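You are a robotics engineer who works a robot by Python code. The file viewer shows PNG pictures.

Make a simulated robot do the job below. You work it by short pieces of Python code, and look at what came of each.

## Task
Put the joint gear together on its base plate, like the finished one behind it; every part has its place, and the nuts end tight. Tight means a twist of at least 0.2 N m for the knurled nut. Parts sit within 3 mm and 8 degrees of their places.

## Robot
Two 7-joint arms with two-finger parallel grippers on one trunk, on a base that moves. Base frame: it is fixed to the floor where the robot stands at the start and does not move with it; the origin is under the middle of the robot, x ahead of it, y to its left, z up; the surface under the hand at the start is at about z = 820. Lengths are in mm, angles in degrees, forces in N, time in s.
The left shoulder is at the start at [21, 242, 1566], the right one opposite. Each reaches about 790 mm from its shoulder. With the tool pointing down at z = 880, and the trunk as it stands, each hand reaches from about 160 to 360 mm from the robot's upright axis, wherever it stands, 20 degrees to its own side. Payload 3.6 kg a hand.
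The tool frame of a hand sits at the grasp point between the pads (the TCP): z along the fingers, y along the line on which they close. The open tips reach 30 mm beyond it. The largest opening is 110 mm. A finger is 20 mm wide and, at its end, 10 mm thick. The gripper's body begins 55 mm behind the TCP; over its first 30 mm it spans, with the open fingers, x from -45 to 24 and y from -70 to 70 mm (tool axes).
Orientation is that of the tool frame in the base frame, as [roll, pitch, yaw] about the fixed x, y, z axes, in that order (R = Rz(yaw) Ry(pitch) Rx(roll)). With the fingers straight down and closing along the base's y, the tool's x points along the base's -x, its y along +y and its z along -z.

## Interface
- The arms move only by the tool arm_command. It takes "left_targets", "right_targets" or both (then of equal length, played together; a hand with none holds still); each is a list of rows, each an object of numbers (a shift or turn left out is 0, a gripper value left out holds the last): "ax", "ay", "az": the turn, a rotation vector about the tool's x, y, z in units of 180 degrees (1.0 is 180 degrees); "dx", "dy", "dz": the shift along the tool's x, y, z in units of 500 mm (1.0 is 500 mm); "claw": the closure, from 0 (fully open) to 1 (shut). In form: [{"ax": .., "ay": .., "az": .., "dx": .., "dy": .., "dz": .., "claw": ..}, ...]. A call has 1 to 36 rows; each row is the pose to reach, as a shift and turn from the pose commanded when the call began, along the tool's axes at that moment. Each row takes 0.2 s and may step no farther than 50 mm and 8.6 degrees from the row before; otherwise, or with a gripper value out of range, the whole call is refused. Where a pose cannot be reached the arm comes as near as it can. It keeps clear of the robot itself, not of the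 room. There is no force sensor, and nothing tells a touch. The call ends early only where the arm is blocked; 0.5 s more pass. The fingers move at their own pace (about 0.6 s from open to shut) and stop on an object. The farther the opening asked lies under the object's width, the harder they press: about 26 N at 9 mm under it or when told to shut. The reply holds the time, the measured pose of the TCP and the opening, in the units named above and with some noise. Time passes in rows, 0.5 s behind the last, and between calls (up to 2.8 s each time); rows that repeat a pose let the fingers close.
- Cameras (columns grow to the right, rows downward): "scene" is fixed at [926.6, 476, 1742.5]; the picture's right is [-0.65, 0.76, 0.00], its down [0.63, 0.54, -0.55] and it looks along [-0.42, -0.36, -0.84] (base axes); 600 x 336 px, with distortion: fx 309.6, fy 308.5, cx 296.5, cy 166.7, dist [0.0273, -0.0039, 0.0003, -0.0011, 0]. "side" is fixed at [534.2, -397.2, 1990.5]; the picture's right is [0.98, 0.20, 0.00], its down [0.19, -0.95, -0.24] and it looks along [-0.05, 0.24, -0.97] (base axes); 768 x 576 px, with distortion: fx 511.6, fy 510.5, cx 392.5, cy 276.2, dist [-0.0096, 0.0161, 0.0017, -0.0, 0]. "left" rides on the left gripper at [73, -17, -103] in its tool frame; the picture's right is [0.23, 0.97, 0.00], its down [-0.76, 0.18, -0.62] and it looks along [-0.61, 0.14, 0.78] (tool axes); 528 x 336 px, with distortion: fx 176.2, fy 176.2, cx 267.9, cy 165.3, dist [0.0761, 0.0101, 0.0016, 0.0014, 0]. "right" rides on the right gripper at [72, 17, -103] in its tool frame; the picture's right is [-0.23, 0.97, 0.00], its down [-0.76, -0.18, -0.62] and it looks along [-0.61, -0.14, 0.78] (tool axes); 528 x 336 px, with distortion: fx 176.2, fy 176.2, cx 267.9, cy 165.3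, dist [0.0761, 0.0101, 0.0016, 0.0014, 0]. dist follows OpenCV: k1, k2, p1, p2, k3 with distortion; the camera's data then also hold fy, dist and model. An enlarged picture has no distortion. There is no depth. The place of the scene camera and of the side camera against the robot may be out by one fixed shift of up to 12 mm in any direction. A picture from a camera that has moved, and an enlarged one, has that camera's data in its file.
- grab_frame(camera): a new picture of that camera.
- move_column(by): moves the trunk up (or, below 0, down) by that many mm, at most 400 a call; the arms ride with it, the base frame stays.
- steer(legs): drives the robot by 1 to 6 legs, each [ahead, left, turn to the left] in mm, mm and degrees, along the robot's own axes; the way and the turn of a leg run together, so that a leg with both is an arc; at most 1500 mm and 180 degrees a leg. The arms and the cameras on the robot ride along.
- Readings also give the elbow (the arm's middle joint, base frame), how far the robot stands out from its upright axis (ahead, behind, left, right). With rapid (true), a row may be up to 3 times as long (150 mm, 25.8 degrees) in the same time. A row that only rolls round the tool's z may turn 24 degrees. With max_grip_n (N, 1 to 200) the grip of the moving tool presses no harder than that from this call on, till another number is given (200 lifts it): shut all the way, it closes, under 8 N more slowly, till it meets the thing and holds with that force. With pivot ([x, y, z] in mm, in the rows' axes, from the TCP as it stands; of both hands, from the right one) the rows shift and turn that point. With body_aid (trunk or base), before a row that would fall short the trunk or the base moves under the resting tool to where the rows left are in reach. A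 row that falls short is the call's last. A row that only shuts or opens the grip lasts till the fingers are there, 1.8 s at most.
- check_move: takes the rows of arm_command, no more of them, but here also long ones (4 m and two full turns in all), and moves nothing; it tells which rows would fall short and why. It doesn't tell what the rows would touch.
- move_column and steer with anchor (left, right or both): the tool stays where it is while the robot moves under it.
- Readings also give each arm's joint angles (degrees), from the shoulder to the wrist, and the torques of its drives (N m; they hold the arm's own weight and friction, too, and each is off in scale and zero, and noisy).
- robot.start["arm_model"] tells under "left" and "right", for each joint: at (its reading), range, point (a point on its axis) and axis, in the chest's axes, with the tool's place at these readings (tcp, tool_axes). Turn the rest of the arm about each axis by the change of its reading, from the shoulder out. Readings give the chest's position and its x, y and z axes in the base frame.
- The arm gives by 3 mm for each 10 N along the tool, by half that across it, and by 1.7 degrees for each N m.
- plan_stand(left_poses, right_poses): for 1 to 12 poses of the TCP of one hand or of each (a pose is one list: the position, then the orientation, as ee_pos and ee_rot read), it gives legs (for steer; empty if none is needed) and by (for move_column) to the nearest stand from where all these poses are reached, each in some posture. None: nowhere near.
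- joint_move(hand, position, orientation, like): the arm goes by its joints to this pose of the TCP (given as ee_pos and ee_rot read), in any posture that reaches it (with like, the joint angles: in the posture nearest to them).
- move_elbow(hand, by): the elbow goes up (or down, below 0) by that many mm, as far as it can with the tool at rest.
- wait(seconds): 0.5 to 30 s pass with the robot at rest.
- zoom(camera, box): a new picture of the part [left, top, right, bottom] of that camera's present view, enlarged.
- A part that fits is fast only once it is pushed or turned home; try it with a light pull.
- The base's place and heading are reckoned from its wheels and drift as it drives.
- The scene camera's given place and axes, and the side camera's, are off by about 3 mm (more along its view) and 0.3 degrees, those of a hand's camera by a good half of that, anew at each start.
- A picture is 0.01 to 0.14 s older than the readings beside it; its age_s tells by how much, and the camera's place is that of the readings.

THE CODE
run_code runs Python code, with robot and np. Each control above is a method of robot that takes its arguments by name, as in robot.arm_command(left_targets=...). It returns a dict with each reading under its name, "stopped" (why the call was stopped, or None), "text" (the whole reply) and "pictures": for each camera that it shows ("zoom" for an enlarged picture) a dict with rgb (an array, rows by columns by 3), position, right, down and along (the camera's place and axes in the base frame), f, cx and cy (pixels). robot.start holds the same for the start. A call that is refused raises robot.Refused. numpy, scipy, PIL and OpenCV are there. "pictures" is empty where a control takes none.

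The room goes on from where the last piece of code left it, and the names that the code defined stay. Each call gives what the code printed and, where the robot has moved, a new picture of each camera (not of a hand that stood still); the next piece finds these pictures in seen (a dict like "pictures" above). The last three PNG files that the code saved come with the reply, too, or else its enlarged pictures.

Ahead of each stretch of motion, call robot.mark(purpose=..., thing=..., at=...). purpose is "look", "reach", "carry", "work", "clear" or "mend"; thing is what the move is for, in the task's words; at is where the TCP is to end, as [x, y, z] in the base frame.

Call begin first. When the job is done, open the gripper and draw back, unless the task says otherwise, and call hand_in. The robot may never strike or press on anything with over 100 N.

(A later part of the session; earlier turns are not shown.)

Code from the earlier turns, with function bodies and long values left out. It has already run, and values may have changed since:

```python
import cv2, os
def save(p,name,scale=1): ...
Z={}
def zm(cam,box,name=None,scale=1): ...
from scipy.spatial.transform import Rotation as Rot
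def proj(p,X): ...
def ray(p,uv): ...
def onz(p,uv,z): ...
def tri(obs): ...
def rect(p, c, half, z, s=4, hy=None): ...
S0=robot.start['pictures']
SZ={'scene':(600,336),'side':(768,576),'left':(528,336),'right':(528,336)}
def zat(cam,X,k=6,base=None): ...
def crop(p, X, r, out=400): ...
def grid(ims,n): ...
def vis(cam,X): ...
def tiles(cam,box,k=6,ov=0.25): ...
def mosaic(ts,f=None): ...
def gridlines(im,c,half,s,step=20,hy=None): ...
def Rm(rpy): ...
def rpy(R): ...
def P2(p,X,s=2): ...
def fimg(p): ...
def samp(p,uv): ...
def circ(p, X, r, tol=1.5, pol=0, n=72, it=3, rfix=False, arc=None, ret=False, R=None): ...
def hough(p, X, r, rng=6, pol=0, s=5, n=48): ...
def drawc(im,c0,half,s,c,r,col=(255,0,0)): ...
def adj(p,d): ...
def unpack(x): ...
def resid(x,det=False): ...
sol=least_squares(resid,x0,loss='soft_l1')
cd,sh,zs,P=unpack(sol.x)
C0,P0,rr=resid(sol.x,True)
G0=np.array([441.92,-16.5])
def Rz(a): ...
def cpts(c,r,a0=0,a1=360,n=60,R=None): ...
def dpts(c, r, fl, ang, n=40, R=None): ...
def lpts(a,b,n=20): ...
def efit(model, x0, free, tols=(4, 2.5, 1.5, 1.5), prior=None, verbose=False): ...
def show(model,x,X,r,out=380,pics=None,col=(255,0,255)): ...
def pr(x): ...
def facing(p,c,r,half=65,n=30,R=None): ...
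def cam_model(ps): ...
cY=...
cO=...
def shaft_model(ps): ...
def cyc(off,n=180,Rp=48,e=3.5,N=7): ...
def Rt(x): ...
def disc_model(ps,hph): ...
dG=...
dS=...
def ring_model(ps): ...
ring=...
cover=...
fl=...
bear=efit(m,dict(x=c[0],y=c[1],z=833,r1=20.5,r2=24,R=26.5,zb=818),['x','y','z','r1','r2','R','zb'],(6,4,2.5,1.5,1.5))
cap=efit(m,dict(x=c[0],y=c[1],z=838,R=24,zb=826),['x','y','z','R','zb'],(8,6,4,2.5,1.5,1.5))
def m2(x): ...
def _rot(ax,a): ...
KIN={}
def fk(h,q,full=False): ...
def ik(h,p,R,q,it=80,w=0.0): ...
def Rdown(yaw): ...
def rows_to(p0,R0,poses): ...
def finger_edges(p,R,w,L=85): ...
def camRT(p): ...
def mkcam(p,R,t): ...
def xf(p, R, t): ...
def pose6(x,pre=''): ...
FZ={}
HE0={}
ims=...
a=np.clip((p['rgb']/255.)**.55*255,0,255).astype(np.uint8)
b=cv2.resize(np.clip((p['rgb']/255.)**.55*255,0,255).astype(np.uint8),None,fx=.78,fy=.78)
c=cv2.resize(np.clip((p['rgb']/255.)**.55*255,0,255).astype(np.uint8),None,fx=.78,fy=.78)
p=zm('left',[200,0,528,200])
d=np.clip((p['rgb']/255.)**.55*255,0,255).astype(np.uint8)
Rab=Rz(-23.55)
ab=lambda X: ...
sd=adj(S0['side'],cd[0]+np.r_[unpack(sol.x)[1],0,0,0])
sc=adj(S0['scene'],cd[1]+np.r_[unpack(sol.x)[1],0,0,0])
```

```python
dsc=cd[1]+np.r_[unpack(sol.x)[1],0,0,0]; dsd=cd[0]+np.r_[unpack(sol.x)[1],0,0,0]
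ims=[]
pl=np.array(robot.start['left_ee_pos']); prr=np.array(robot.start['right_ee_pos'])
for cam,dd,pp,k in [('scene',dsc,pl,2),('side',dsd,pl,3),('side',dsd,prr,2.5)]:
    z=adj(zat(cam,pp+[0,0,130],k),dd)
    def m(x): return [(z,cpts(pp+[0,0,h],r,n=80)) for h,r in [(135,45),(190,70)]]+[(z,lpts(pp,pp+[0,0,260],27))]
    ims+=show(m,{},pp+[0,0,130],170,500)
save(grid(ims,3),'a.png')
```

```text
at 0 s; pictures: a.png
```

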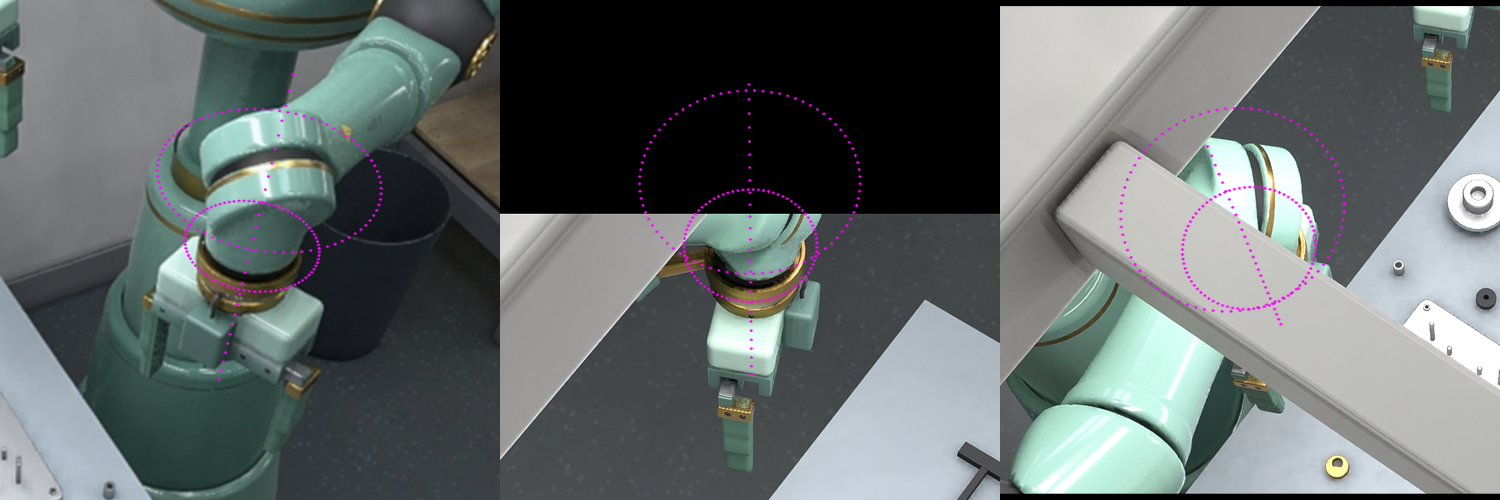

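```python
ZT=817.5; ZP=829.5
PARTS={k:P0[k][:2].copy() for k in ['r1','r2','r3','r4','r5','r6','n1','n2','n3','n4']} if 0 else {}
_,_,_,Pf=unpack(sol.x)
for k in ['r1','r2','r3','r4','r5','r6','n1','n2','n3','n4']: PARTS[k]=Pf[k][:2].copy()
c=hough(C0['side'],[163,-364,835.2],6,6); c,r_,e=circ(C0['side'],c,6,.8); print(c,r_,e); PARTS['r7']=c[:2]
for k,v in dict(camO=cO,camY=cY,dS=dS,dG=dG,ring=ring,cover=cover,flange=fl,bearing=bear,cap=cap).items(): PARTS[k]=np.array([v['x'],v['y']])
PARTS['G']=G0
def chest(stand,zc): return np.array([stand[0],stand[1],zc]),Rz(stand[2])
def swd(h,stand,zc,P,z=850):
    c,R=chest(stand,zc); s=c+R@KIN[h]['pt'][1]; return np.linalg.norm(np.r_[P,z+190]-s)
def st(a,b,th): return (*(Rab@[a,b,0])[:2],th-23.55)
for name,s in [('S',(0,0,0)),('A',st(60,40,38)),('A2',st(60,0,38)),('B',st(60,80,-36)),('B2',st(60,140,-33)),('C',st(60,80,15))]:
    print(name,np.round(s))
    for h in KIN: print('  ',h,{k:int(swd(h,s,1215,v)) for k,v in PARTS.items() if swd(h,s,1215,v)<640})
```

```text
[ 158.51 -364.79  835.2 ] 6.277741154815285 0.09541469884910575
S [0 0 0]
   left {'r1': 401, 'r2': 531, 'n1': 500, 'n2': 608, 'camY': 518, 'cover': 623, 'flange': 452, 'G': 525}
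   right {'r1': 530, 'r5': 616, 'r6': 352, 'n1': 594, 'n2': 454, 'n3': 581, 'n4': 566, 'r7': 255, 'camY': 387, 'dG': 588, 'cover': 335, 'bearing': 449, 'cap': 301, 'G': 509}
A [71. 13. 14.]
   left {'r1': 395, 'r2': 520, 'n1': 493, 'n2': 608, 'camY': 519, 'cover': 627, 'flange': 443, 'G': 522}
   right {'r1': 437, 'r3': 575, 'r4': 563, 'r5': 546, 'r6': 313, 'n1': 486, 'n2': 336, 'n3': 502, 'n4': 500, 'r7': 229, 'camY': 277, 'dG': 469, 'cover': 242, 'flange': 550, 'bearing': 388, 'cap': 290, 'G': 394}
A2 [ 55. -24.  14.]
   left {'r1': 399, 'r2': 539, 'n1': 499, 'n2': 594, 'r7': 622, 'camY': 504, 'cover': 604, 'flange': 457, 'G': 517}
   right {'r1': 474, 'r3': 587, 'r4': 571, 'r5': 529, 'r6': 290, 'n1': 521, 'n2': 356, 'n3': 489, 'n4': 482, 'r7': 209, 'camY': 302, 'dG': 479, 'cover': 244, 'flange': 588, 'bearing': 370, 'cap': 262, 'G': 426}
B [ 87.  49. -60.]
   left {'r1': 186, 'r2': 307, 'r3': 616, 'r4': 638, 'n1': 244, 'n2': 389, 'r7': 567, 'camO': 557, 'camY': 331, 'dS': 458, 'dG': 550, 'ring': 507, 'cover': 474, 'flange': 228, 'G': 280}
   right {'r1': 547, 'r6': 535, 'n1': 636, 'n2': 577, 'r7': 423, 'camY': 488, 'cover': 490, 'bearing': 637, 'cap': 478, 'G': 585}
B2 [111. 104. -57.]
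   left {'r1': 203, 'r2': 271, 'n1': 254, 'n2': 441, 'r7': 633, 'camO': 565, 'camY': 387, 'dS': 461, 'dG': 597, 'ring': 483, 'cover': 537, 'flange': 208, 'G': 318}
   right {'r1': 503, 'r6': 549, 'n1': 595, 'n2': 555, 'r7': 435, 'camY': 465, 'cover': 484, 'flange': 606, 'cap': 496, 'G': 551}
C [87. 49. -9.]
   left {'r1': 323, 'r2': 415, 'n1': 410, 'n2': 567, 'camY': 488, 'cover': 618, 'flange': 348, 'G': 460}
   right {'r1': 464, 'r5': 613, 'r6': 360, 'n1': 528, 'n2': 403, 'n3': 572, 'n4': 565, 'r7': 261, 'camY': 332, 'dG': 546, 'cover': 305, 'flange': 578, 'bearing': 449, 'cap': 320, 'G': 447}
at 0 s; pictures: none, as the robot has not moved
```

```python
HE={}
for h in KIN:
    Rc,tc=camRT(FZ[h][0]); dR,dt=pose6(HE0[h]); HE[h]=(dR@Rc,tc+dt)
NOM={h:{k:v for k,v in S0[h].items() if k not in('rgb','_f')} for h in KIN}
RD=dict(robot.start); LOG=[]
def tool(h): return np.array(RD[h+'_ee_pos'],float),Rm(RD[h+'_ee_rot'])
def yaw_of(R): return float(np.degrees(np.arctan2(-R[1,0],-R[0,0])))
CMD={h:tool(h) for h in KIN}; CLAW={h:0.0 for h in KIN}
def sync(hs=('left','right')):
    for h in hs: CMD[h]=tool(h)
def upd(r):
    RD.update({k:v for k,v in r.items() if k!='pictures'}); LOG.append({k:v for k,v in r.items() if k not in('pictures',)})
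    return r
def status(hs=('left','right')):
    for h in hs:
        p,R=tool(h); pc,Rc=CMD[h]
        print(h,p,'yaw %.1f'%yaw_of(R),'tilt',np.degrees(R[:2,2]).round(2),'w',RD[h+'_gripper_width'],'| meas-cmd',p-pc,np.degrees(Rot.from_matrix(R@Rc.T).as_rotvec()),'\n   q',RD[h+'_joint angles'],'elbow',RD[h+'_elbow'],'tq',RD[h+'_joint torques'])
    print('t',RD['clock'],'chest',RD['chest position'],'base',RD['robot x, y, heading'],'stopped',RD.get('stopped'))
def W(p,R=None,w=None,v=45,b=0): return dict(p=np.array(p,float),R=R,w=w,v=v,b=b)
def traj(start,wps,acc=14,wmax=8.2):
    # start=(p,R); returns poses, one per row, along a blended path; opening w is set from the start of its leg
    P=[np.array(start[0],float)];Rs=[start[1]]
    for q in wps: P.append(q['p']); Rs.append(q['R'] if q['R'] is not None else Rs[-1])
    n=len(wps); rv=[Rot.from_matrix(Rs[i+1]@Rs[i].T).as_rotvec() if wps[i].get('rv') is None else np.radians(wps[i]['rv']) for i in range(n)]
    L=[max(np.linalg.norm(P[i+1]-P[i]),np.degrees(np.linalg.norm(rv[i]))*.5,1e-3) for i in range(n)]; S=np.r_[0,np.cumsum(L)]
    s=np.linspace(0,S[-1],max(200,int(S[-1]*2))); seg=np.clip(np.searchsorted(S,s,'right')-1,0,n-1)
    X=np.stack([np.interp(s,S,[p[k] for p in P]) for k in range(3)],-1)
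    for i in range(1,n):
        b=wps[i-1]['b']
        if b>0:
            b0=min(b,L[i-1]*(.5 if i>1 and wps[i-2]['b']>0 else .95)); b1=min(b,L[i]*(.5 if i<n-1 and wps[i]['b']>0 else .95))
            A=P[i]+(P[i-1]-P[i])*b0/L[i-1];B=P[i]+(P[i+1]-P[i])*b1/L[i]
            k=(s>=S[i]-b0)&(s<=S[i]+b1); t=((s[k]-S[i]+b0)/(b0+b1))[:,None]
            X[k]=(1-t)**2*A+2*t*(1-t)*P[i]+t*t*B
    fr=(s-S[seg])/np.array(L)[seg]
    ang=np.r_[0,np.cumsum([np.degrees(np.linalg.norm(r)) for r in rv])]; A=np.interp(s,S,ang)
    dx=np.linalg.norm(np.diff(X,axis=0),axis=1); da=np.diff(A); ds=np.maximum(np.maximum(dx,da*45/wmax),1e-6)
    vm=np.minimum(np.array([wps[k]['v'] for k in seg[1:]])*ds/np.maximum(dx,1e-6),45); v=np.r_[0,vm]; v[-1]=0
    for i in range(1,n):
        if wps[i-1]['b']==0:
            u0=(P[i]-P[i-1])/L[i-1];u1=(P[i+1]-P[i])/L[i]; j=np.argmin(abs(s-S[i])); v[j]=min(v[j],acc*.6/max(np.linalg.norm(u1-u0),1e-3))
    for i in range(1,len(v)): v[i]=min(v[i],np.sqrt(v[i-1]**2+2*acc*ds[i-1]))
    for i in range(len(v)-2,-1,-1): v[i]=min(v[i],np.sqrt(v[i+1]**2+2*acc*ds[i]))
    T=np.r_[0,np.cumsum(2*ds/np.maximum(v[1:]+v[:-1],1e-6))]; N=max(1,int(np.ceil(T[-1])))
    out=[]
    for t in np.linspace(0,T[-1],N+1)[1:]:
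        si=np.interp(t,T,s); k=int(np.clip(np.searchsorted(S,si-1e-6,'right')-1,0,n-1)); f=(si-S[k])/L[k]
        w=None
        for j in range(k+1):
            if wps[j]['w'] is not None: w=wps[j]['w']
        out.append((np.array([np.interp(si,s,X[:,j]) for j in range(3)]),Rot.from_rotvec(rv[k]*f).as_matrix()@Rs[k],None if w is None else cl(w)))
    return out
def cl(w): return float(np.clip(1-w/110.,0,1))
def hold(pose,n,w=None): return [(pose[0],pose[1],None if w is None else cl(w))]*n
def go(check=False,**kw):
    hs=[h for h in KIN if kw.get(h)]; N=max(len(kw[h]) for h in hs); args={k:v for k,v in kw.items() if k not in KIN}
    for h in hs:
        ps=list(kw[h])+[(kw[h][-1][0],kw[h][-1][1],None)]*(N-len(kw[h])); args[h+'_targets']=rows_to(*CMD[h],ps)
    if check:
        r=robot.check_move(**{k:v for k,v in args.items() if k.endswith('_targets')}); print(N,'rows:',r['text']); return r
    r=upd(robot.arm_command(**args))
    for h in hs:
        CMD[h]=(np.array(kw[h][-1][0]),kw[h][-1][1])
        for q in kw[h]:
            if q[2] is not None: CLAW[h]=q[2]
    if r['stopped']: print('STOPPED:',r['stopped'],r['text'][:600])
    return r
def mark(purpose,thing,at): robot.mark(purpose=purpose,thing=thing,at=[round(float(a),1) for a in at])
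TL=traj(CMD['left'],[W([*PARTS['r1'],1120],Rdown(0),w=36)])
TR=traj(CMD['right'],[W([290,-300,1150],Rdown(-10),w=36,b=100),W([*PARTS['r7'],1120],Rdown(-20))])
go(check=True,left=TL,right=TR)
q=KIN['right']['q0']
for p,R,_ in TR: q,e=ik('right',p-[0,0,1565],R,q)
print(q,e)
```

```text
11 rows: every row is in reach
[  59.65   81.85 -123.25  128.12   51.68  -57.15  104.35] 0.0010385932615789924
at 0 s; pictures: scene, side
```

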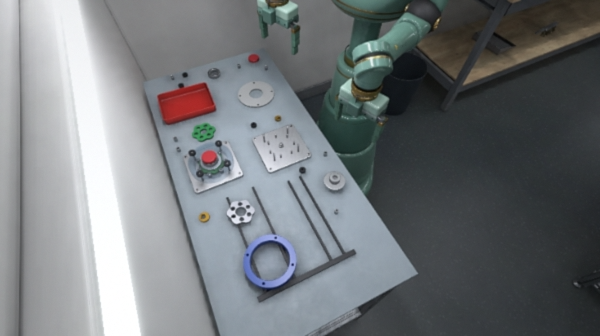

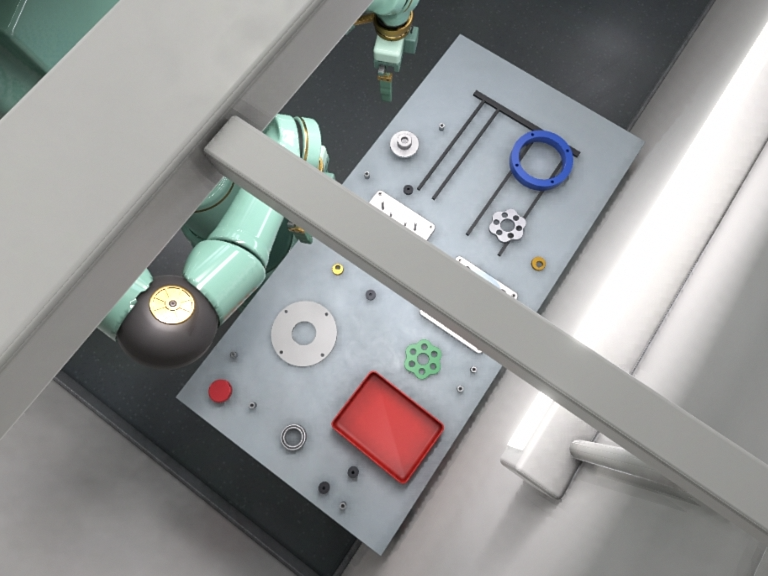

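```python
mark('reach','roller',[*PARTS['r1'],890])
go(left=TL,right=TR); status()
r=upd(robot.move_column(by=-230)); 
for h in KIN: CMD[h]=(CMD[h][0]-[0,0,230],CMD[h][1])
status(); print(r['text'])
```

```text
left [ 362.9  123.6 1120.7] yaw -0.1 tilt [-0.1  0. ] w 35.9 | meas-cmd [ 2.09 -1.28  0.7 ] [ 0.   0.1 -0.1] 
   q [8.0, -4.0, -17.5, 96.7, 48.0, -133.6, 67.0] elbow [92.6, 208.6, 1260.6] tq [9.78, -2.29, -1.1, 7.03, -0.12, 0.28, 0.13]
right [ 157.3 -364.8 1120.5] yaw -20.1 tilt [-0.2  -0.25] w 35.5 | meas-cmd [-1.21 -0.01  0.5 ] [-0.25  0.2  -0.1 ] 
   q [57.6, 82.2, -121.4, 128.6, 51.3, -57.8, 104.8] elbow [67.5, -547.6, 1514.6] tq [3.91, 3.13, 4.3, 4.16, 0.26, -0.1, 0.14]
t 2.7 chest [0.4, -0.3, 1565.0] base [-4.7, -2.7, -0.1] stopped None
left [361.6 123.4 890.1] yaw -0.1 tilt [-0.1 -0.1] w 35.9 | meas-cmd [ 0.79 -1.48  0.1 ] [-0.1  0.1 -0.1] 
   q [7.3, -4.4, -17.7, 100.4, 47.5, -134.9, 67.5] elbow [91.0, 211.0, 1028.8] tq [9.7, -1.87, -1.7, 6.93, -0.21, 0.26, 0.08]
right [ 157.7 -364.   891.9] yaw -20.1 tilt [-0.1  -0.28] w 35.5 | meas-cmd [-0.81  0.79  1.9 ] [-0.28  0.1  -0.1 ] 
   q [22.3, 84.4, -83.8, 130.0, 50.1, -60.1, 102.7] elbow [59.9, -548.5, 1282.9] tq [2.57, 6.27, 3.78, 3.72, 0.12, -0.01, 0.16]
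t 6.0 chest [16.3, 0.5, 1336.4] base [-4.7, -2.7, -0.1] stopped None
clock: 6.0
left_ee_pos: [361.6, 123.4, 890.1]
left_ee_rot: [-179.9, -0.1, 179.9]
left_gripper_width: 35.9
left_joint angles: [7.3, -4.4, -17.7, 100.4, 47.5, -134.9, 67.5]
left_joint torques: [9.7, -1.87, -1.7, 6.93, -0.21, 0.26, 0.08]
left_elbow: [91.0, 211.0, 1028.8]
right_ee_pos: [157.7, -364.0, 891.9]
right_ee_rot: [-179.7, 0.0, 159.9]
right_gripper_width: 35.5
right_joint angles: [22.3, 84.4, -83.8, 130.0, 50.1, -60.1, 102.7]
right_joint torques: [2.57, 6.27, 3.78, 3.72, 0.12, -0.01, 0.16]
right_elbow: [59.9, -548.5, 1282.9]
trunk travel left (down, up): [-449.0, 314.0]
robot x, y, heading: [-4.7, -2.7, -0.1]
stands out: [417.0, 293.0, 299.0, 616.0]
chest position: [16.3, 0.5, 1336.4]
chest axes: [[0.9989, 0.0, -0.0469], [0.0, 1.0, 0.0001], [0.0469, -0.0001, 0.9989]]
at 6 s; pictures: scene, right, left, side
```

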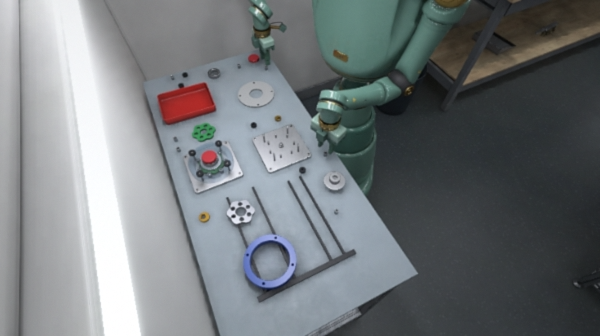

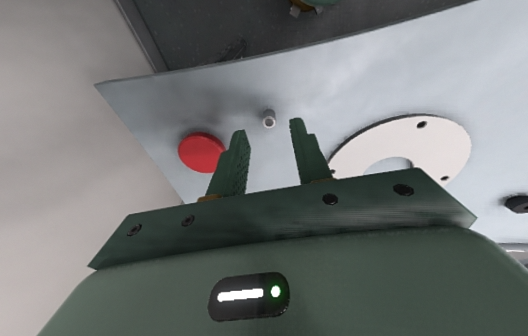

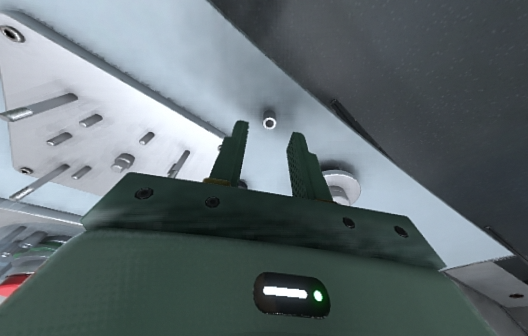

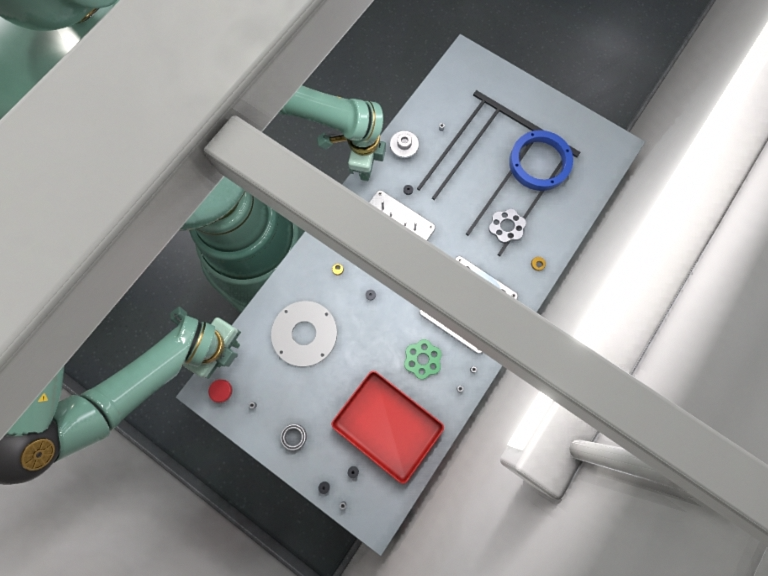

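```python
def hcam(h,pic=None,T=None):
    p,R=T or tool(h); Rc,tc=HE[h]
    if pic is not None: fimg(pic)
    return mkcam(pic if pic is not None else NOM[h],R@Rc,R@tc+p)
def snap(h,X,k=6):
    z=zat(h,X,k,base=hcam(h)); return hcam(h,z)
def snapm(h,Xs,k=6,pad=8):
    # mosaic over the picture region that holds the points Xs
    uv=proj(hcam(h),np.asarray(Xs,float)); W_,H_=SZ[h]; w=int(round(W_/k));hh=int(round(H_/k))
    l,t=np.maximum(uv.min(0)-pad,0); r,b=np.minimum(uv.max(0)+pad,[W_,H_])
    if r-l<w: c=np.clip((l+r)/2,w/2,W_-w/2); l,r=c-w/2,c+w/2
    if b-t<hh: c=np.clip((t+b)/2,hh/2,H_-hh/2); t,b=c-hh/2,c+hh/2
    ts=tiles(h,[int(l),int(t),int(r),int(b)],k,.12)
    return hcam(h,mosaic(ts) if len(ts)>1 else ts[0])
def hidden(h,X,T=None,w=None,m=1.0,extra=()):
    # is the sight line from the hand camera to X cut by fingers, body or held cylinders (tool frame: x,y,z0,z1,r)?
    p,R=T or tool(h); w=RD[h+'_gripper_width'] if w is None else w
    Xt=(np.asarray(X,float)-p)@R; c=HE[h][1]; hid=np.zeros(len(Xt),bool)
    for z in np.arange(-60,31,1.5):
        t=(z-c[2])/(Xt[:,2]-c[2]); Q=c+(Xt-c)*t[:,None]; ok=t<0.995; ay=abs(Q[:,1])
        hid|=ok&(abs(Q[:,0])<10+m)&(ay>w/2-m)&(ay<w/2+(10 if z>9 else 15.5)+m)
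        if z<-40: hid|=ok&(abs(Q[:,0])<14+m)&(ay>w/2-m)&(ay<w/2+22+m)
    t=(-55-c[2])/(Xt[:,2]-c[2]); Q=c+(Xt-c)*t[:,None]; hid|=(Q[:,0]<24+m*.4)&(abs(Q[:,1])<72)
    for (x,y,z0,z1,r) in extra:
        for z in np.linspace(z0,z1,8):
            t=(z-c[2])/(Xt[:,2]-c[2]); Q=c+(Xt-c)*t[:,None]; hid|=(t<.995)&(np.hypot(Q[:,0]-x,Q[:,1]-y)<r+m)
    return hid
PIN=[Rz(360/7*k)@[48,0,0] for k in range(7)]; STUD=[Rz(45+90*k)@[66,0,0] for k in range(4)]; SCR=[Rz(45+90*k)@[104.65,0,0] for k in range(4)]
PL=dict(x=G0[0],y=G0[1],z=ZP,a=246.45,tx=0,ty=0)
def plT(x): return np.array([x['x'],x['y'],x['z']]),Rt(x)@Rz(x['a'])
ims=[]
for h,n in [('left','r1'),('right','r7')]:
    z=snap(h,[*PARTS[n],830]); Z[h,'pg']=z
    c=hough(z,[*PARTS[n],835.2],5.8,5); 
    def m(x): return [(z,cpts([x['x'],x['y'],x['z']],x['ri'])),(z,facing(z,np.array([x['x'],x['y'],x['z']-x['h']]),x['R'],70)),(z,cpts([x['x'],x['y'],x['z']],x['Rt']))]
    x=efit(m,dict(x=c[0],y=c[1],z=835.2,ri=3.7,R=6.1,Rt=5.7,h=17.7),['x','y','ri','R','Rt','h'],(3,2,1.5)); pr(x); print(PARTS[n]); ims+=show(m,x,[*c[:2],829],16,380)
c,R=plT(PL)
z=snapm('left',[c+R@(s+[0,0,hh]) for s in STUD for hh in(0,46)]); Z['left','pl']=z; print(z['rgb'].shape)
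save(grid(ims,2),'a.png'); save(z,'b.png')
```

```text
{'x': 361.2, 'y': 124.19, 'z': 835.2, 'ri': 4.07, 'R': 6.4, 'Rt': 6.12, 'h': 16.56, '_e': 0.12, '_n': 0.99}
[360.81 124.88]
{'x': 159.39, 'y': -364.95, 'z': 835.2, 'ri': 4.1, 'R': 6.45, 'Rt': 6.13, 'h': 18.11, '_e': 0.16, '_n': 0.99}
[ 158.51 -364.79]
(904, 1066, 3)
at 6 s; pictures: a.png, b.png
```

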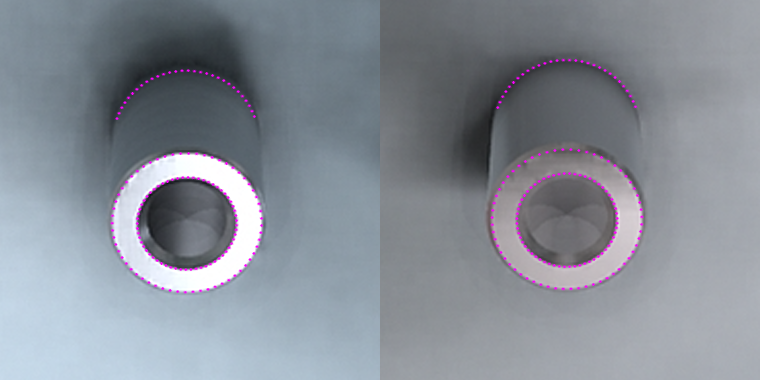

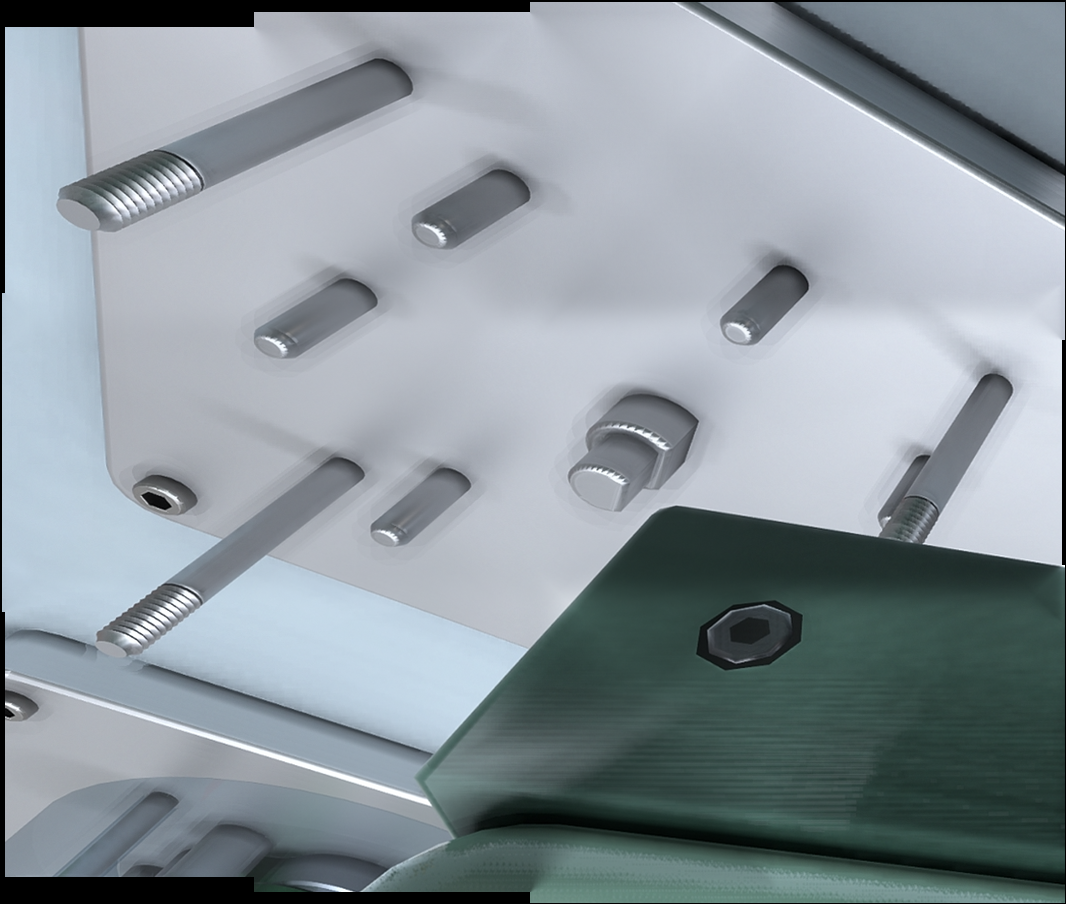

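```python
DIM=dict(rp=3,rs=3,hp=16,hs=45.6,tp=2,ts=2.1,Rp=48,Rs=66,Rr=6.45,hr=17.8)
FILLED=set()
def cyl_curves(p,c,R,q,r,z0,z1,n=14,base=True):
    C=R.T@(p['position']-c); d=C[:2]-q[:2]; a=np.arctan2(d[1],d[0]); b=np.arccos(min(r/max(np.hypot(*d),1e-6),1)); out=[]
    for s in(-1,1):
        e=q+r*np.array([np.cos(a+s*b),np.sin(a+s*b),0]); L=lpts(e+[0,0,z0],e+[0,0,z1],n)
        out.append(c+(L if s>0 else L[::-1])@R.T)
    if base: out.append(c+cpts(q,r,np.degrees(a-b*.75),np.degrees(a+b*.75),10)@R.T)
    return out
def plate_curves(p,x,zmin=0,pins=True,screws=True):
    D=dict(DIM); D.update({k:x[k] for k in DIM if k in x}); c,R=plT(x); out=[]
    if pins:
        for k in range(7):
            q=PIN[k]*D['Rp']/48
            if k in FILLED:
                if zmin==0: out+=cyl_curves(p,c,R,q,D['Rr'],2,D['hr']-2)
                out+=[c+cpts(q+[0,0,D['hr']],4.08,n=30)@R.T]
            else:
                out+=cyl_curves(p,c,R,q,D['rp'],1.5,D['hp']-2); out.append(c+cpts(q+[0,0,D['hp']],D['tp'],n=18)@R.T)
    for k in range(4):
        q=STUD[k]*D['Rs']/66
        if zmin<30: out+=cyl_curves(p,c,R,q,D['rs'],zmin+1.5,33,24 if zmin==0 else 8,base=zmin==0)
        out.append(c+cpts(q+[0,0,D['hs']],D['ts'],n=24)@R.T)
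    return out
def self_hidden(p,x,X,cyls):
    c,R=plT(x); C=R.T@(p['position']-c); Q=(X-c)@R; hid=np.zeros(len(X),bool)
    for (q,r,z0,z1) in cyls:
        own=np.hypot(Q[:,0]-q[0],Q[:,1]-q[1])<r+.3
        for z in np.arange(z0,z1+.1,2.):
            t=(z-C[2])/(Q[:,2]-C[2]); U=C+(Q-C)*t[:,None]
            hid|=(t<.999)&~own&(np.hypot(U[:,0]-q[0],U[:,1]-q[1])<r+.7)
    return hid
def plate_cyls(): return [(PIN[k],6.5 if k in FILLED else 3,0,18 if k in FILLED else 16) for k in range(7)]+[(s,3,0,46) for s in STUD]
def fit_plate(h,z,x0,free=('x','y','z','a','tx','ty'),extra=(),tols=(12,8,5,3,2,1.5),cyls=(),prior=None,**kw):
    cv=plate_curves(z,x0,**kw); allp=np.concatenate(cv); n=np.cumsum([len(c) for c in cv])[:-1]
    hid=hidden(h,allp,extra=extra,m=2)|self_hidden(z,x0,allp,plate_cyls()+list(cyls))|(samp(z,proj(z,allp)).sum(-1)<2)
    mk=np.split((~hid).astype(float),n); keep=[i for i,k in enumerate(mk) if k.sum()>2]
    def m(x):
        cv=plate_curves(z,x,**kw); return [(z,cv[i],0,mk[i]) for i in keep]
    x=efit(m,x0,[k for k in free if k in('x','y')],tols[:2]) if len(tols)>3 else x0
    x=efit(m,x,list(free),tols[2:] if len(tols)>3 else tols,prior=prior)
    return x,m
z=Z['left','pl']
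x,m=fit_plate('left',z,dict(PL)); pr(x)
x2=dict(x); x2.update(DIM)
x2,m=fit_plate('left',z,x2,free=('x','y','z','a','tx','ty','rp','rs','hp','hs','tp','ts','Rs'),tols=(3,2,1.5)); pr(x2)
def overlay(m,x,z,s=1):
    im=np.ascontiguousarray(z['rgb']).copy()
    for c in m(x):
        if c[0] is not z: continue
        mk=c[3] if len(c)>3 and c[3] is not None else np.ones(len(c[1]))
        for q,k in zip(proj(z,c[1]),mk):
            if k>0 and abs(q).max()<5000: cv2.circle(im,(int(q[0]*16),int(q[1]*16)),16,(255,0,255),-1,cv2.LINE_AA,4)
    return im if s==1 else cv2.resize(im,None,fx=s,fy=s,interpolation=cv2.INTER_AREA)
save(overlay(m,x2,z)[:700],'a.png')
```

```text
{'x': 441.67, 'y': -16.91, 'z': 829.8, 'a': 246.43, 'tx': -0.0, 'ty': 0.07, '_e': 0.51, '_n': 0.93}
{'x': 441.71, 'y': -16.94, 'z': 829.41, 'a': 246.4, 'tx': 0.07, 'ty': -0.01, '_e': 0.13, '_n': 0.97, 'rp': 2.97, 'rs': 2.86, 'hp': 16.89, 'hs': 46.04, 'tp': 2.11, 'ts': 1.98, 'Rp': 48.0, 'Rs': 65.99, 'Rr': 6.45, 'hr': 17.8}
at 6 s; pictures: a.png
```

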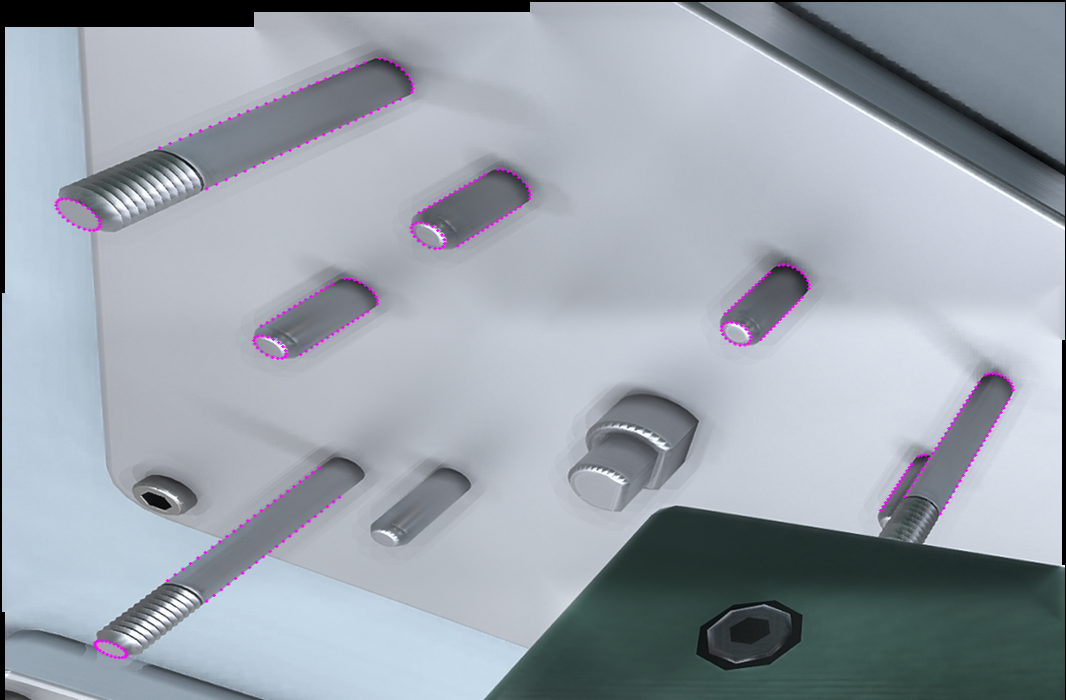

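```python
DIM.update(rp=2.97,rs=2.87,hp=16.9,hs=46.0,tp=2.1,ts=2.0)
PL.update(x=441.7,y=-16.9,z=829.4,a=246.42); ZP=829.4; ZT=817.4
sync()
def pinpos(k,x=None): c,R=plT(x or PL); return c+R@PIN[k]
g=np.array([361.2,124.2,ZT+36]); R=Rdown(0)
mark('reach','roller',g)
T=traj(CMD['left'],[W(g,R,v=16)],acc=8); T+=hold((g,R),3,w=0)
go(left=T); status(['left'])
```

```text
left [361.4 122.7 853.3] yaw -0.0 tilt [0.2 0.4] w 11.9 | meas-cmd [ 0.2 -1.5 -0.1] [ 0.4 -0.2  0. ] 
   q [7.7, -0.4, -21.6, 94.0, 43.3, -122.4, 64.1] elbow [90.8, 229.7, 1024.7] tq [9.31, -1.74, -0.73, 7.03, -0.07, 0.2, 0.14]
t 8.2 chest [16.6, 0.4, 1336.4] base [-4.7, -2.7, -0.1] stopped None
at 8 s; pictures: scene, left, side
```

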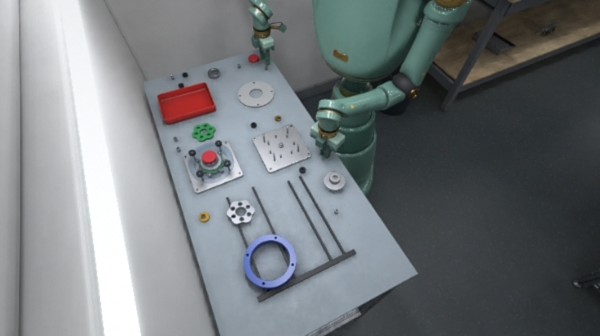

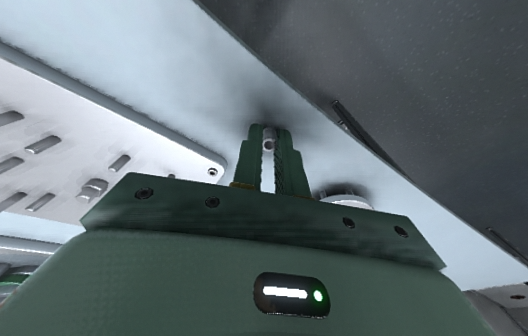

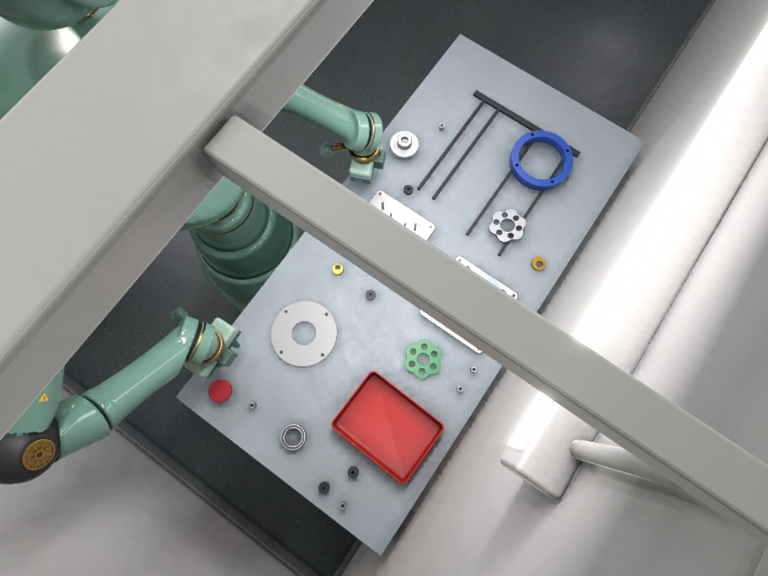

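```python
def tcam(h,z):
    Rc,tc=HE[h]; fimg(z); return mkcam(z,Rc,tc)
FLIP=np.diag([-1.,1,-1])
def lcam(h,z):
    # camera in the 'level tool frame': origin TCP, z up along the fingers' back, x away from the camera
    Rc,tc=HE[h]; fimg(z); return mkcam(z,FLIP@Rc,FLIP@tc)
def held_roller(h,z=None,zt=-18.3,free=('x','y','z','tx','ty')):
    p,R=tool(h); z=z or snap(h,p+R@[0,0,26]); zl=lcam(h,z); yc=zl['position']; a=np.degrees(np.arctan2(yc[1],yc[0]))
    def m(x):
        c=np.array([x['x'],x['y'],x['z']]);R=Rt(x)
        return [(zl,cpts(c,x['ri'],R=R)),(zl,cpts(c,x['Rt'],a-50,a+50,24,R)),(zl,cpts(c,x['Rt'],a+130,a+230,24,R)),(zl,cpts(c-R[:,2]*x['h'],x['R'],a-55,a+55,30,R))]
    c=hough(zl,[0,0,zt],4.1,3)
    x0=dict(x=c[0],y=c[1],z=zt,tx=0,ty=0,ri=4.08,Rt=6.12,R=6.45,h=17.4)
    x=efit(m,x0,['x','y'],(4,2)); x=efit(m,x,list(free),(6,4,2.5,1.5))
    return x,m
p,R=tool('left'); z=snap('left',p+R@[0,0,26])
x,m=held_roller('left',z,free=('x','y','ri','Rt','h')); pr(x); ims=show(m,x,[0,0,-26],18,380)
x,m=held_roller('left',z,free=('x','y','z','h')); pr(x)
c,Rp=plT(PL)
z=snapm('left',[c+Rp@(s+[0,0,hh]) for s in PIN for hh in(0,18)])
x,m=fit_plate('left',z,dict(PL)); pr(x)
save(ims[0],'a.png')
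```

```text
{'x': 0.96, 'y': 0.59, 'z': -18.3, 'tx': 0.0, 'ty': 0.0, 'ri': 4.15, 'Rt': 6.21, 'R': 6.45, 'h': 18.31, '_e': 0.17, '_n': 0.99}
{'x': -0.18, 'y': 0.31, 'z': -16.44, 'tx': 0.0, 'ty': 0.0, 'ri': 4.08, 'Rt': 6.12, 'R': 6.45, 'h': 17.83, '_e': 0.18, '_n': 0.98}
{'x': 442.12, 'y': -17.37, 'z': 830.91, 'a': 246.5, 'tx': 0.14, 'ty': -0.02, '_e': 0.14, '_n': 0.65}
at 8 s; pictures: a.png
```

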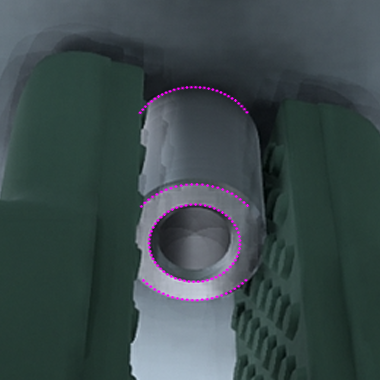

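```python
def chestT(r): return np.array(r['chest position']),np.array(r['chest axes']).T
for h in ['left']:
    p,R=tool(h); s=seen[h]; print('seen',R.T@(s['position']-p),s['age_s'],(R.T@camRT(s)[0]).T.round(4).tolist())
    zz=robot.zoom(camera=h,box=[220,110,308,166])['pictures']['zoom']; print('zoom',R.T@(zz['position']-p),zz['age_s'],(R.T@camRT(zz)[0]).T.round(4).tolist())
for r in [robot.start]+LOG:
    for h in KIN:
        c,Rc=chestT(r); pf,Rf=fk(h,r[h+'_joint angles']); print(h,r['clock'],c+Rc@pf-r[h+'_ee_pos'],np.degrees(Rot.from_matrix(Rc@Rf@Rm(r[h+'_ee_rot']).T).as_rotvec()),r[h+'_ee_pos'],r[h+'_ee_rot'])
save(overlay(m,x,z,.7),'a.png')
```

```text
seen [  73.85  -15.69 -101.17] 0.022 [[0.2269, 0.9739, 0.0002], [-0.7609, 0.1774, -0.6242], [-0.608, 0.1414, 0.7813]]
zoom [  73.85  -15.69 -101.17] 0.022 [[0.2269, 0.9739, 0.0002], [-0.7609, 0.1774, -0.6242], [-0.608, 0.1414, 0.7813]]
left 0.0 [-0.62 -1.46 -0.12] [-0.07 -0.14  0.06] [401.2, 235.9, 1119.7] [-180.0, -0.1, 179.9]
right 0.0 [-1.19  0.51 -0.41] [-0.07 -0.01  0.01] [332.6, -103.5, 1186.8] [179.9, 0.0, 180.0]
left 2.7 [-1.04  0.8  -0.77] [-0.03 -0.04  0.18] [362.9, 123.6, 1120.7] [-180.0, -0.1, 179.9]
right 2.7 [-2.14  0.05 -0.15] [ 0.05 -0.04  0.01] [157.3, -364.8, 1120.5] [-179.7, -0.1, 159.9]
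left 6.0 [-1.87  0.3   0.56] [ 0.05 -0.01  0.06] [361.6, 123.4, 890.1] [-179.9, -0.1, 179.9]
right 6.0 [-0.79 -0.27 -0.43] [ 0.08 -0.02 -0.02] [157.7, -364.0, 891.9] [-179.7, 0.0, 159.9]
left 8.2 [-1.49  1.49 -0.57] [ 0.03 -0.07  0.09] [361.4, 122.7, 853.3] [179.6, 0.2, 180.0]
right 8.2 [-0.94  0.47  0.11] [ 0.14 -0.11  0.02] [158.3, -364.4, 890.8] [-179.7, -0.1, 159.9]
at 8 s; pictures: a.png
```

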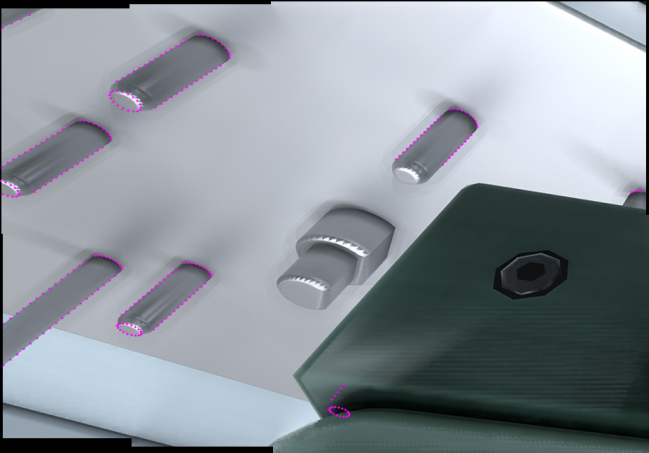

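```python
MREP={h:camRT(FZ[h][0])[0] for h in KIN}
TREP={'left':np.array([72.3,-17.0,-101.7]),'right':np.array([72.3,17.3,-101.7])}
POSE={}; MS={h:[] for h in KIN}
def tool_rd(h): return np.array(RD[h+'_ee_pos'],float),Rm(RD[h+'_ee_rot'])
def setpose(h,pic):
    Rc,pc=camRT(pic); R=Rot.from_matrix(Rc@MREP[h].T).as_matrix(); POSE[h]=(pc-R@TREP[h],R)
    p0,R0=tool_rd(h); MS[h].append(np.r_[R0.T@(pc-p0),np.degrees(Rot.from_matrix(R0.T@R).as_rotvec())])
def tool(h): return POSE[h]
def upd(r):
    RD.update({k:v for k,v in r.items() if k!='pictures'}); LOG.append({k:v for k,v in r.items() if k!='pictures'})
    for h in KIN:
        pic=r['pictures'].get(h) or robot.zoom(camera=h,box=[220,110,308,166])['pictures']['zoom']
        setpose(h,pic)
    return r
def tiny(): save(np.zeros((4,4,3)),'a.png')
for h in KIN: setpose(h,robot.zoom(camera=h,box=[220,110,308,166])['pictures']['zoom'])
status()
z=snapm('left',[c+Rp@(s+[0,0,hh]) for s in PIN for hh in(0,18)])
x,m=fit_plate('left',z,dict(PL)); pr(x)
k=4; tg=pinpos(k); g=CMD['left'][0]; R=Rdown(0)
pre=np.array([tg[0],tg[1],ZP+36+17+7])
mark('carry','roller',[tg[0],tg[1],ZP+36])
T=traj(CMD['left'],[W([g[0],g[1],922],R,b=40),W([tg[0],tg[1],922],R,b=22),W(pre,R,v=25)])
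go(left=T); status(); print(MS); tiny()
```

```text
left [359.99 123.97 852.86] yaw -0.1 tilt [0.25 0.47] w 11.9 | meas-cmd [-1.21 -0.23 -0.54] [ 0.47 -0.25 -0.13] 
   q [7.7, -0.4, -21.6, 94.0, 43.3, -122.4, 64.1] elbow [90.8, 229.7, 1024.7] tq [9.31, -1.74, -0.73, 7.03, -0.07, 0.2, 0.14]
right [ 157.64 -366.4   891.38] yaw -20.1 tilt [-0.07 -0.08] w 35.5 | meas-cmd [-0.06 -2.4  -0.52] [ 0.2  -0.03  0.03] 
   q [22.3, 84.3, -83.8, 129.9, 50.1, -60.0, 102.6] elbow [59.9, -548.5, 1282.9] tq [2.33, 6.39, 4.31, 4.2, 0.21, -0.05, 0.17]
t 8.2 chest [16.6, 0.4, 1336.4] base [-4.7, -2.7, -0.1] stopped None
{'x': 441.7, 'y': -16.9, 'z': 829.4, 'a': 246.42, 'tx': 0.0, 'ty': 0.0, '_e': 9.0, '_n': 0.0}
left [438.82  30.6  888.54] yaw 0.1 tilt [-0.09  0.15] w 11.9 | meas-cmd [-1.09 -0.47 -0.86] [0.15 0.09 0.1 ] 
   q [28.1, -8.8, -30.2, 71.3, 46.7, -120.6, 73.0] elbow [192.2, 180.0, 1070.1] tq [13.74, -4.82, -0.55, 7.32, -0.11, 0.25, 0.11]
right [ 157.72 -366.48  891.26] yaw -20.1 tilt [-0.08 -0.07] w 35.5 | meas-cmd [ 0.02 -2.48 -0.64] [ 0.21 -0.02  0.03] 
   q [22.4, 84.4, -83.8, 130.0, 50.2, -60.0, 102.6] elbow [58.0, -550.5, 1279.5] tq [2.67, 6.93, 3.93, 4.01, 0.22, -0.04, 0.15]
t 10.3 chest [17.9, -0.1, 1335.7] base [-4.7, -2.7, -0.1] stopped None
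{'left': [array([  73.85,  -15.69, -101.17,   -0.07,   -0.05,    0.13]), array([  72.46,  -16.97, -103.33,   -0.05,    0.08,    0.1 ])], 'right': [array([  72.34,   14.8 , -102.25,   -0.2 ,   -0.06,   -0.03]), array([  72.34,   14.8 , -102.35,   -0.21,   -0.05,   -0.03])]}
at 10 s; pictures: scene, left, side
```

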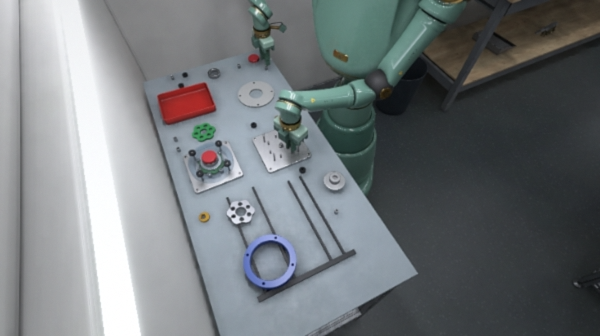

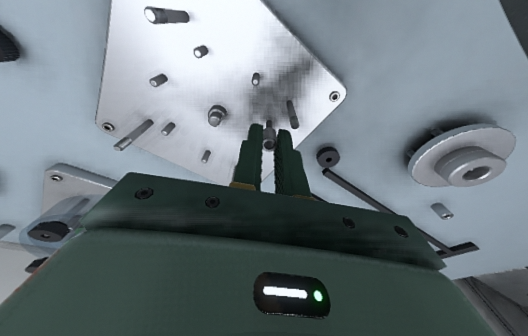

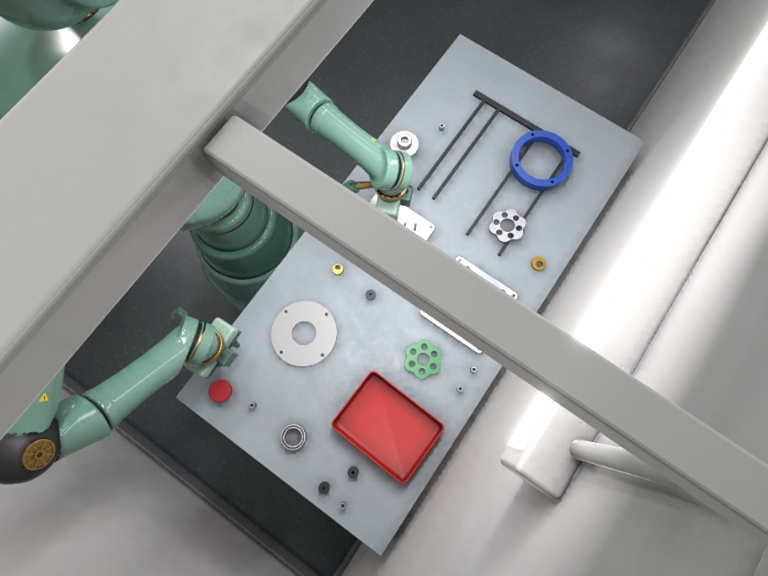

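```python
def look_plate(h,extra=(),x0=None,**kw):
    c,Rp=plT(x0 or PL)
    Xs=np.array([c+Rp@(s+[0,0,hh]) for s in PIN for hh in(0,18)]+[c+Rp@(s+[0,0,hh]) for s in STUD for hh in(0,46)])
    uv=proj(hcam(h),Xs); ok=(uv[:,0]>0)&(uv[:,0]<528)&(uv[:,1]>-20)&(uv[:,1]<205)
    z=snapm(h,Xs[ok],k=5)
    x,m=fit_plate(h,z,dict(x0 or PL),extra=extra,**kw); return x,m,z
x,m,z=look_plate('left',extra=[(0,0,17,36,6.5)]); pr(x); xp=x
xr,mr=held_roller('left',free=('x','y','z','h'),zt=-17); pr(xr)
p,R=tool('left'); bot=p+R@FLIP@(np.array([xr['x'],xr['y'],xr['z']-17.8])); print('bottom',bot,'pin',pinpos(4,xp))
save(overlay(m,x,z,.8),'a.png'); save(show(mr,xr,[0,0,-28],22,380)[0],'b.png')
```

```text
{'x': 440.94, 'y': -16.59, 'z': 830.29, 'a': 246.51, 'tx': 0.12, 'ty': 0.07, '_e': 0.12, '_n': 0.96}
{'x': -0.49, 'y': 0.21, 'z': -15.89, 'tx': 0.0, 'ty': 0.0, 'ri': 4.08, 'Rt': 6.12, 'R': 6.45, 'h': 17.78, '_e': 0.2, '_n': 0.98}
bottom [438.28  30.89 854.85] pin [439.07  31.38 830.39]
at 10 s; pictures: a.png, b.png
```

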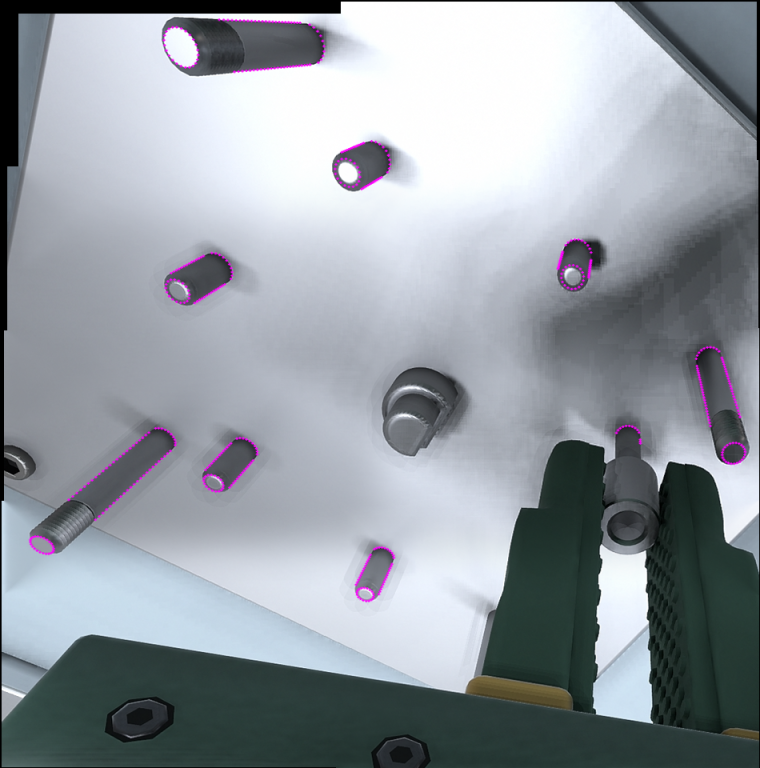

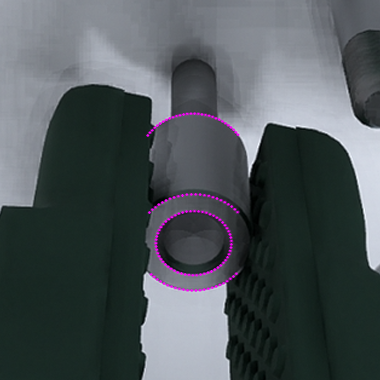

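```python
def insert(h,d,lead,v=5,push=1.0,R=None,tail=None,thing='part',purpose='carry'):
    # d: shift to the seat in base axes; the sideways part and the turn are done within the first 'lead' mm
    p,R0=CMD[h]; R=R0 if R is None else R
    a=p+[d[0],d[1],-lead]; b=p+d+[0,0,-push]
    mark(purpose,thing,tool(h)[0]+d)
    T=traj(CMD[h],[W(a,R,v=8,b=min(1.0,lead*.3)),W(b,R,v=v)],acc=4)
    return go(**{h:T+(tail or [])})
tq0=np.array(RD['left_joint torques'])
insert('left',np.array([.55,.45,-24.0]),4,thing='roller'); status(['left'])
x,m,z=look_plate('left',extra=[(0,0,17,36,6.5)]); pr(x); xp=x
xr,mr=held_roller('left',free=('x','y','z','h'),zt=-17); pr(xr)
p,R=tool('left'); bot=p+R@FLIP@(np.array([xr['x'],xr['y'],xr['z']-17.8])); print('bottom',bot,'pin',pinpos(4,xp))
save(show(mr,xr,[0,0,-28],22,380)[0],'b.png')
```

```text
left [440.72  31.49 864.93] yaw -0.0 tilt [-0.22  0.02] w 11.9 | meas-cmd [ 0.26 -0.02  0.53] [ 0.02  0.22 -0.03] 
   q [28.9, -7.9, -32.0, 66.2, 44.7, -113.3, 69.7] elbow [194.0, 181.2, 1072.4] tq [14.46, -3.24, 0.16, 7.16, -0.63, 0.18, 0.12]
t 12.0 chest [17.5, -0.2, 1335.7] base [-4.7, -2.7, -0.1] stopped None
{'x': 441.79, 'y': -16.52, 'z': 830.39, 'a': 246.46, 'tx': 0.07, 'ty': 0.12, '_e': 0.16, '_n': 0.98}
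{'x': -0.68, 'y': 0.16, 'z': -15.56, 'tx': 0.0, 'ty': 0.0, 'ri': 4.08, 'Rt': 6.12, 'R': 6.45, 'h': 17.6, '_e': 0.28, '_n': 0.98}
bottom [439.91  31.67 831.58] pin [439.97  31.44 830.45]
at 12 s; pictures: scene, left, side, b.png
```

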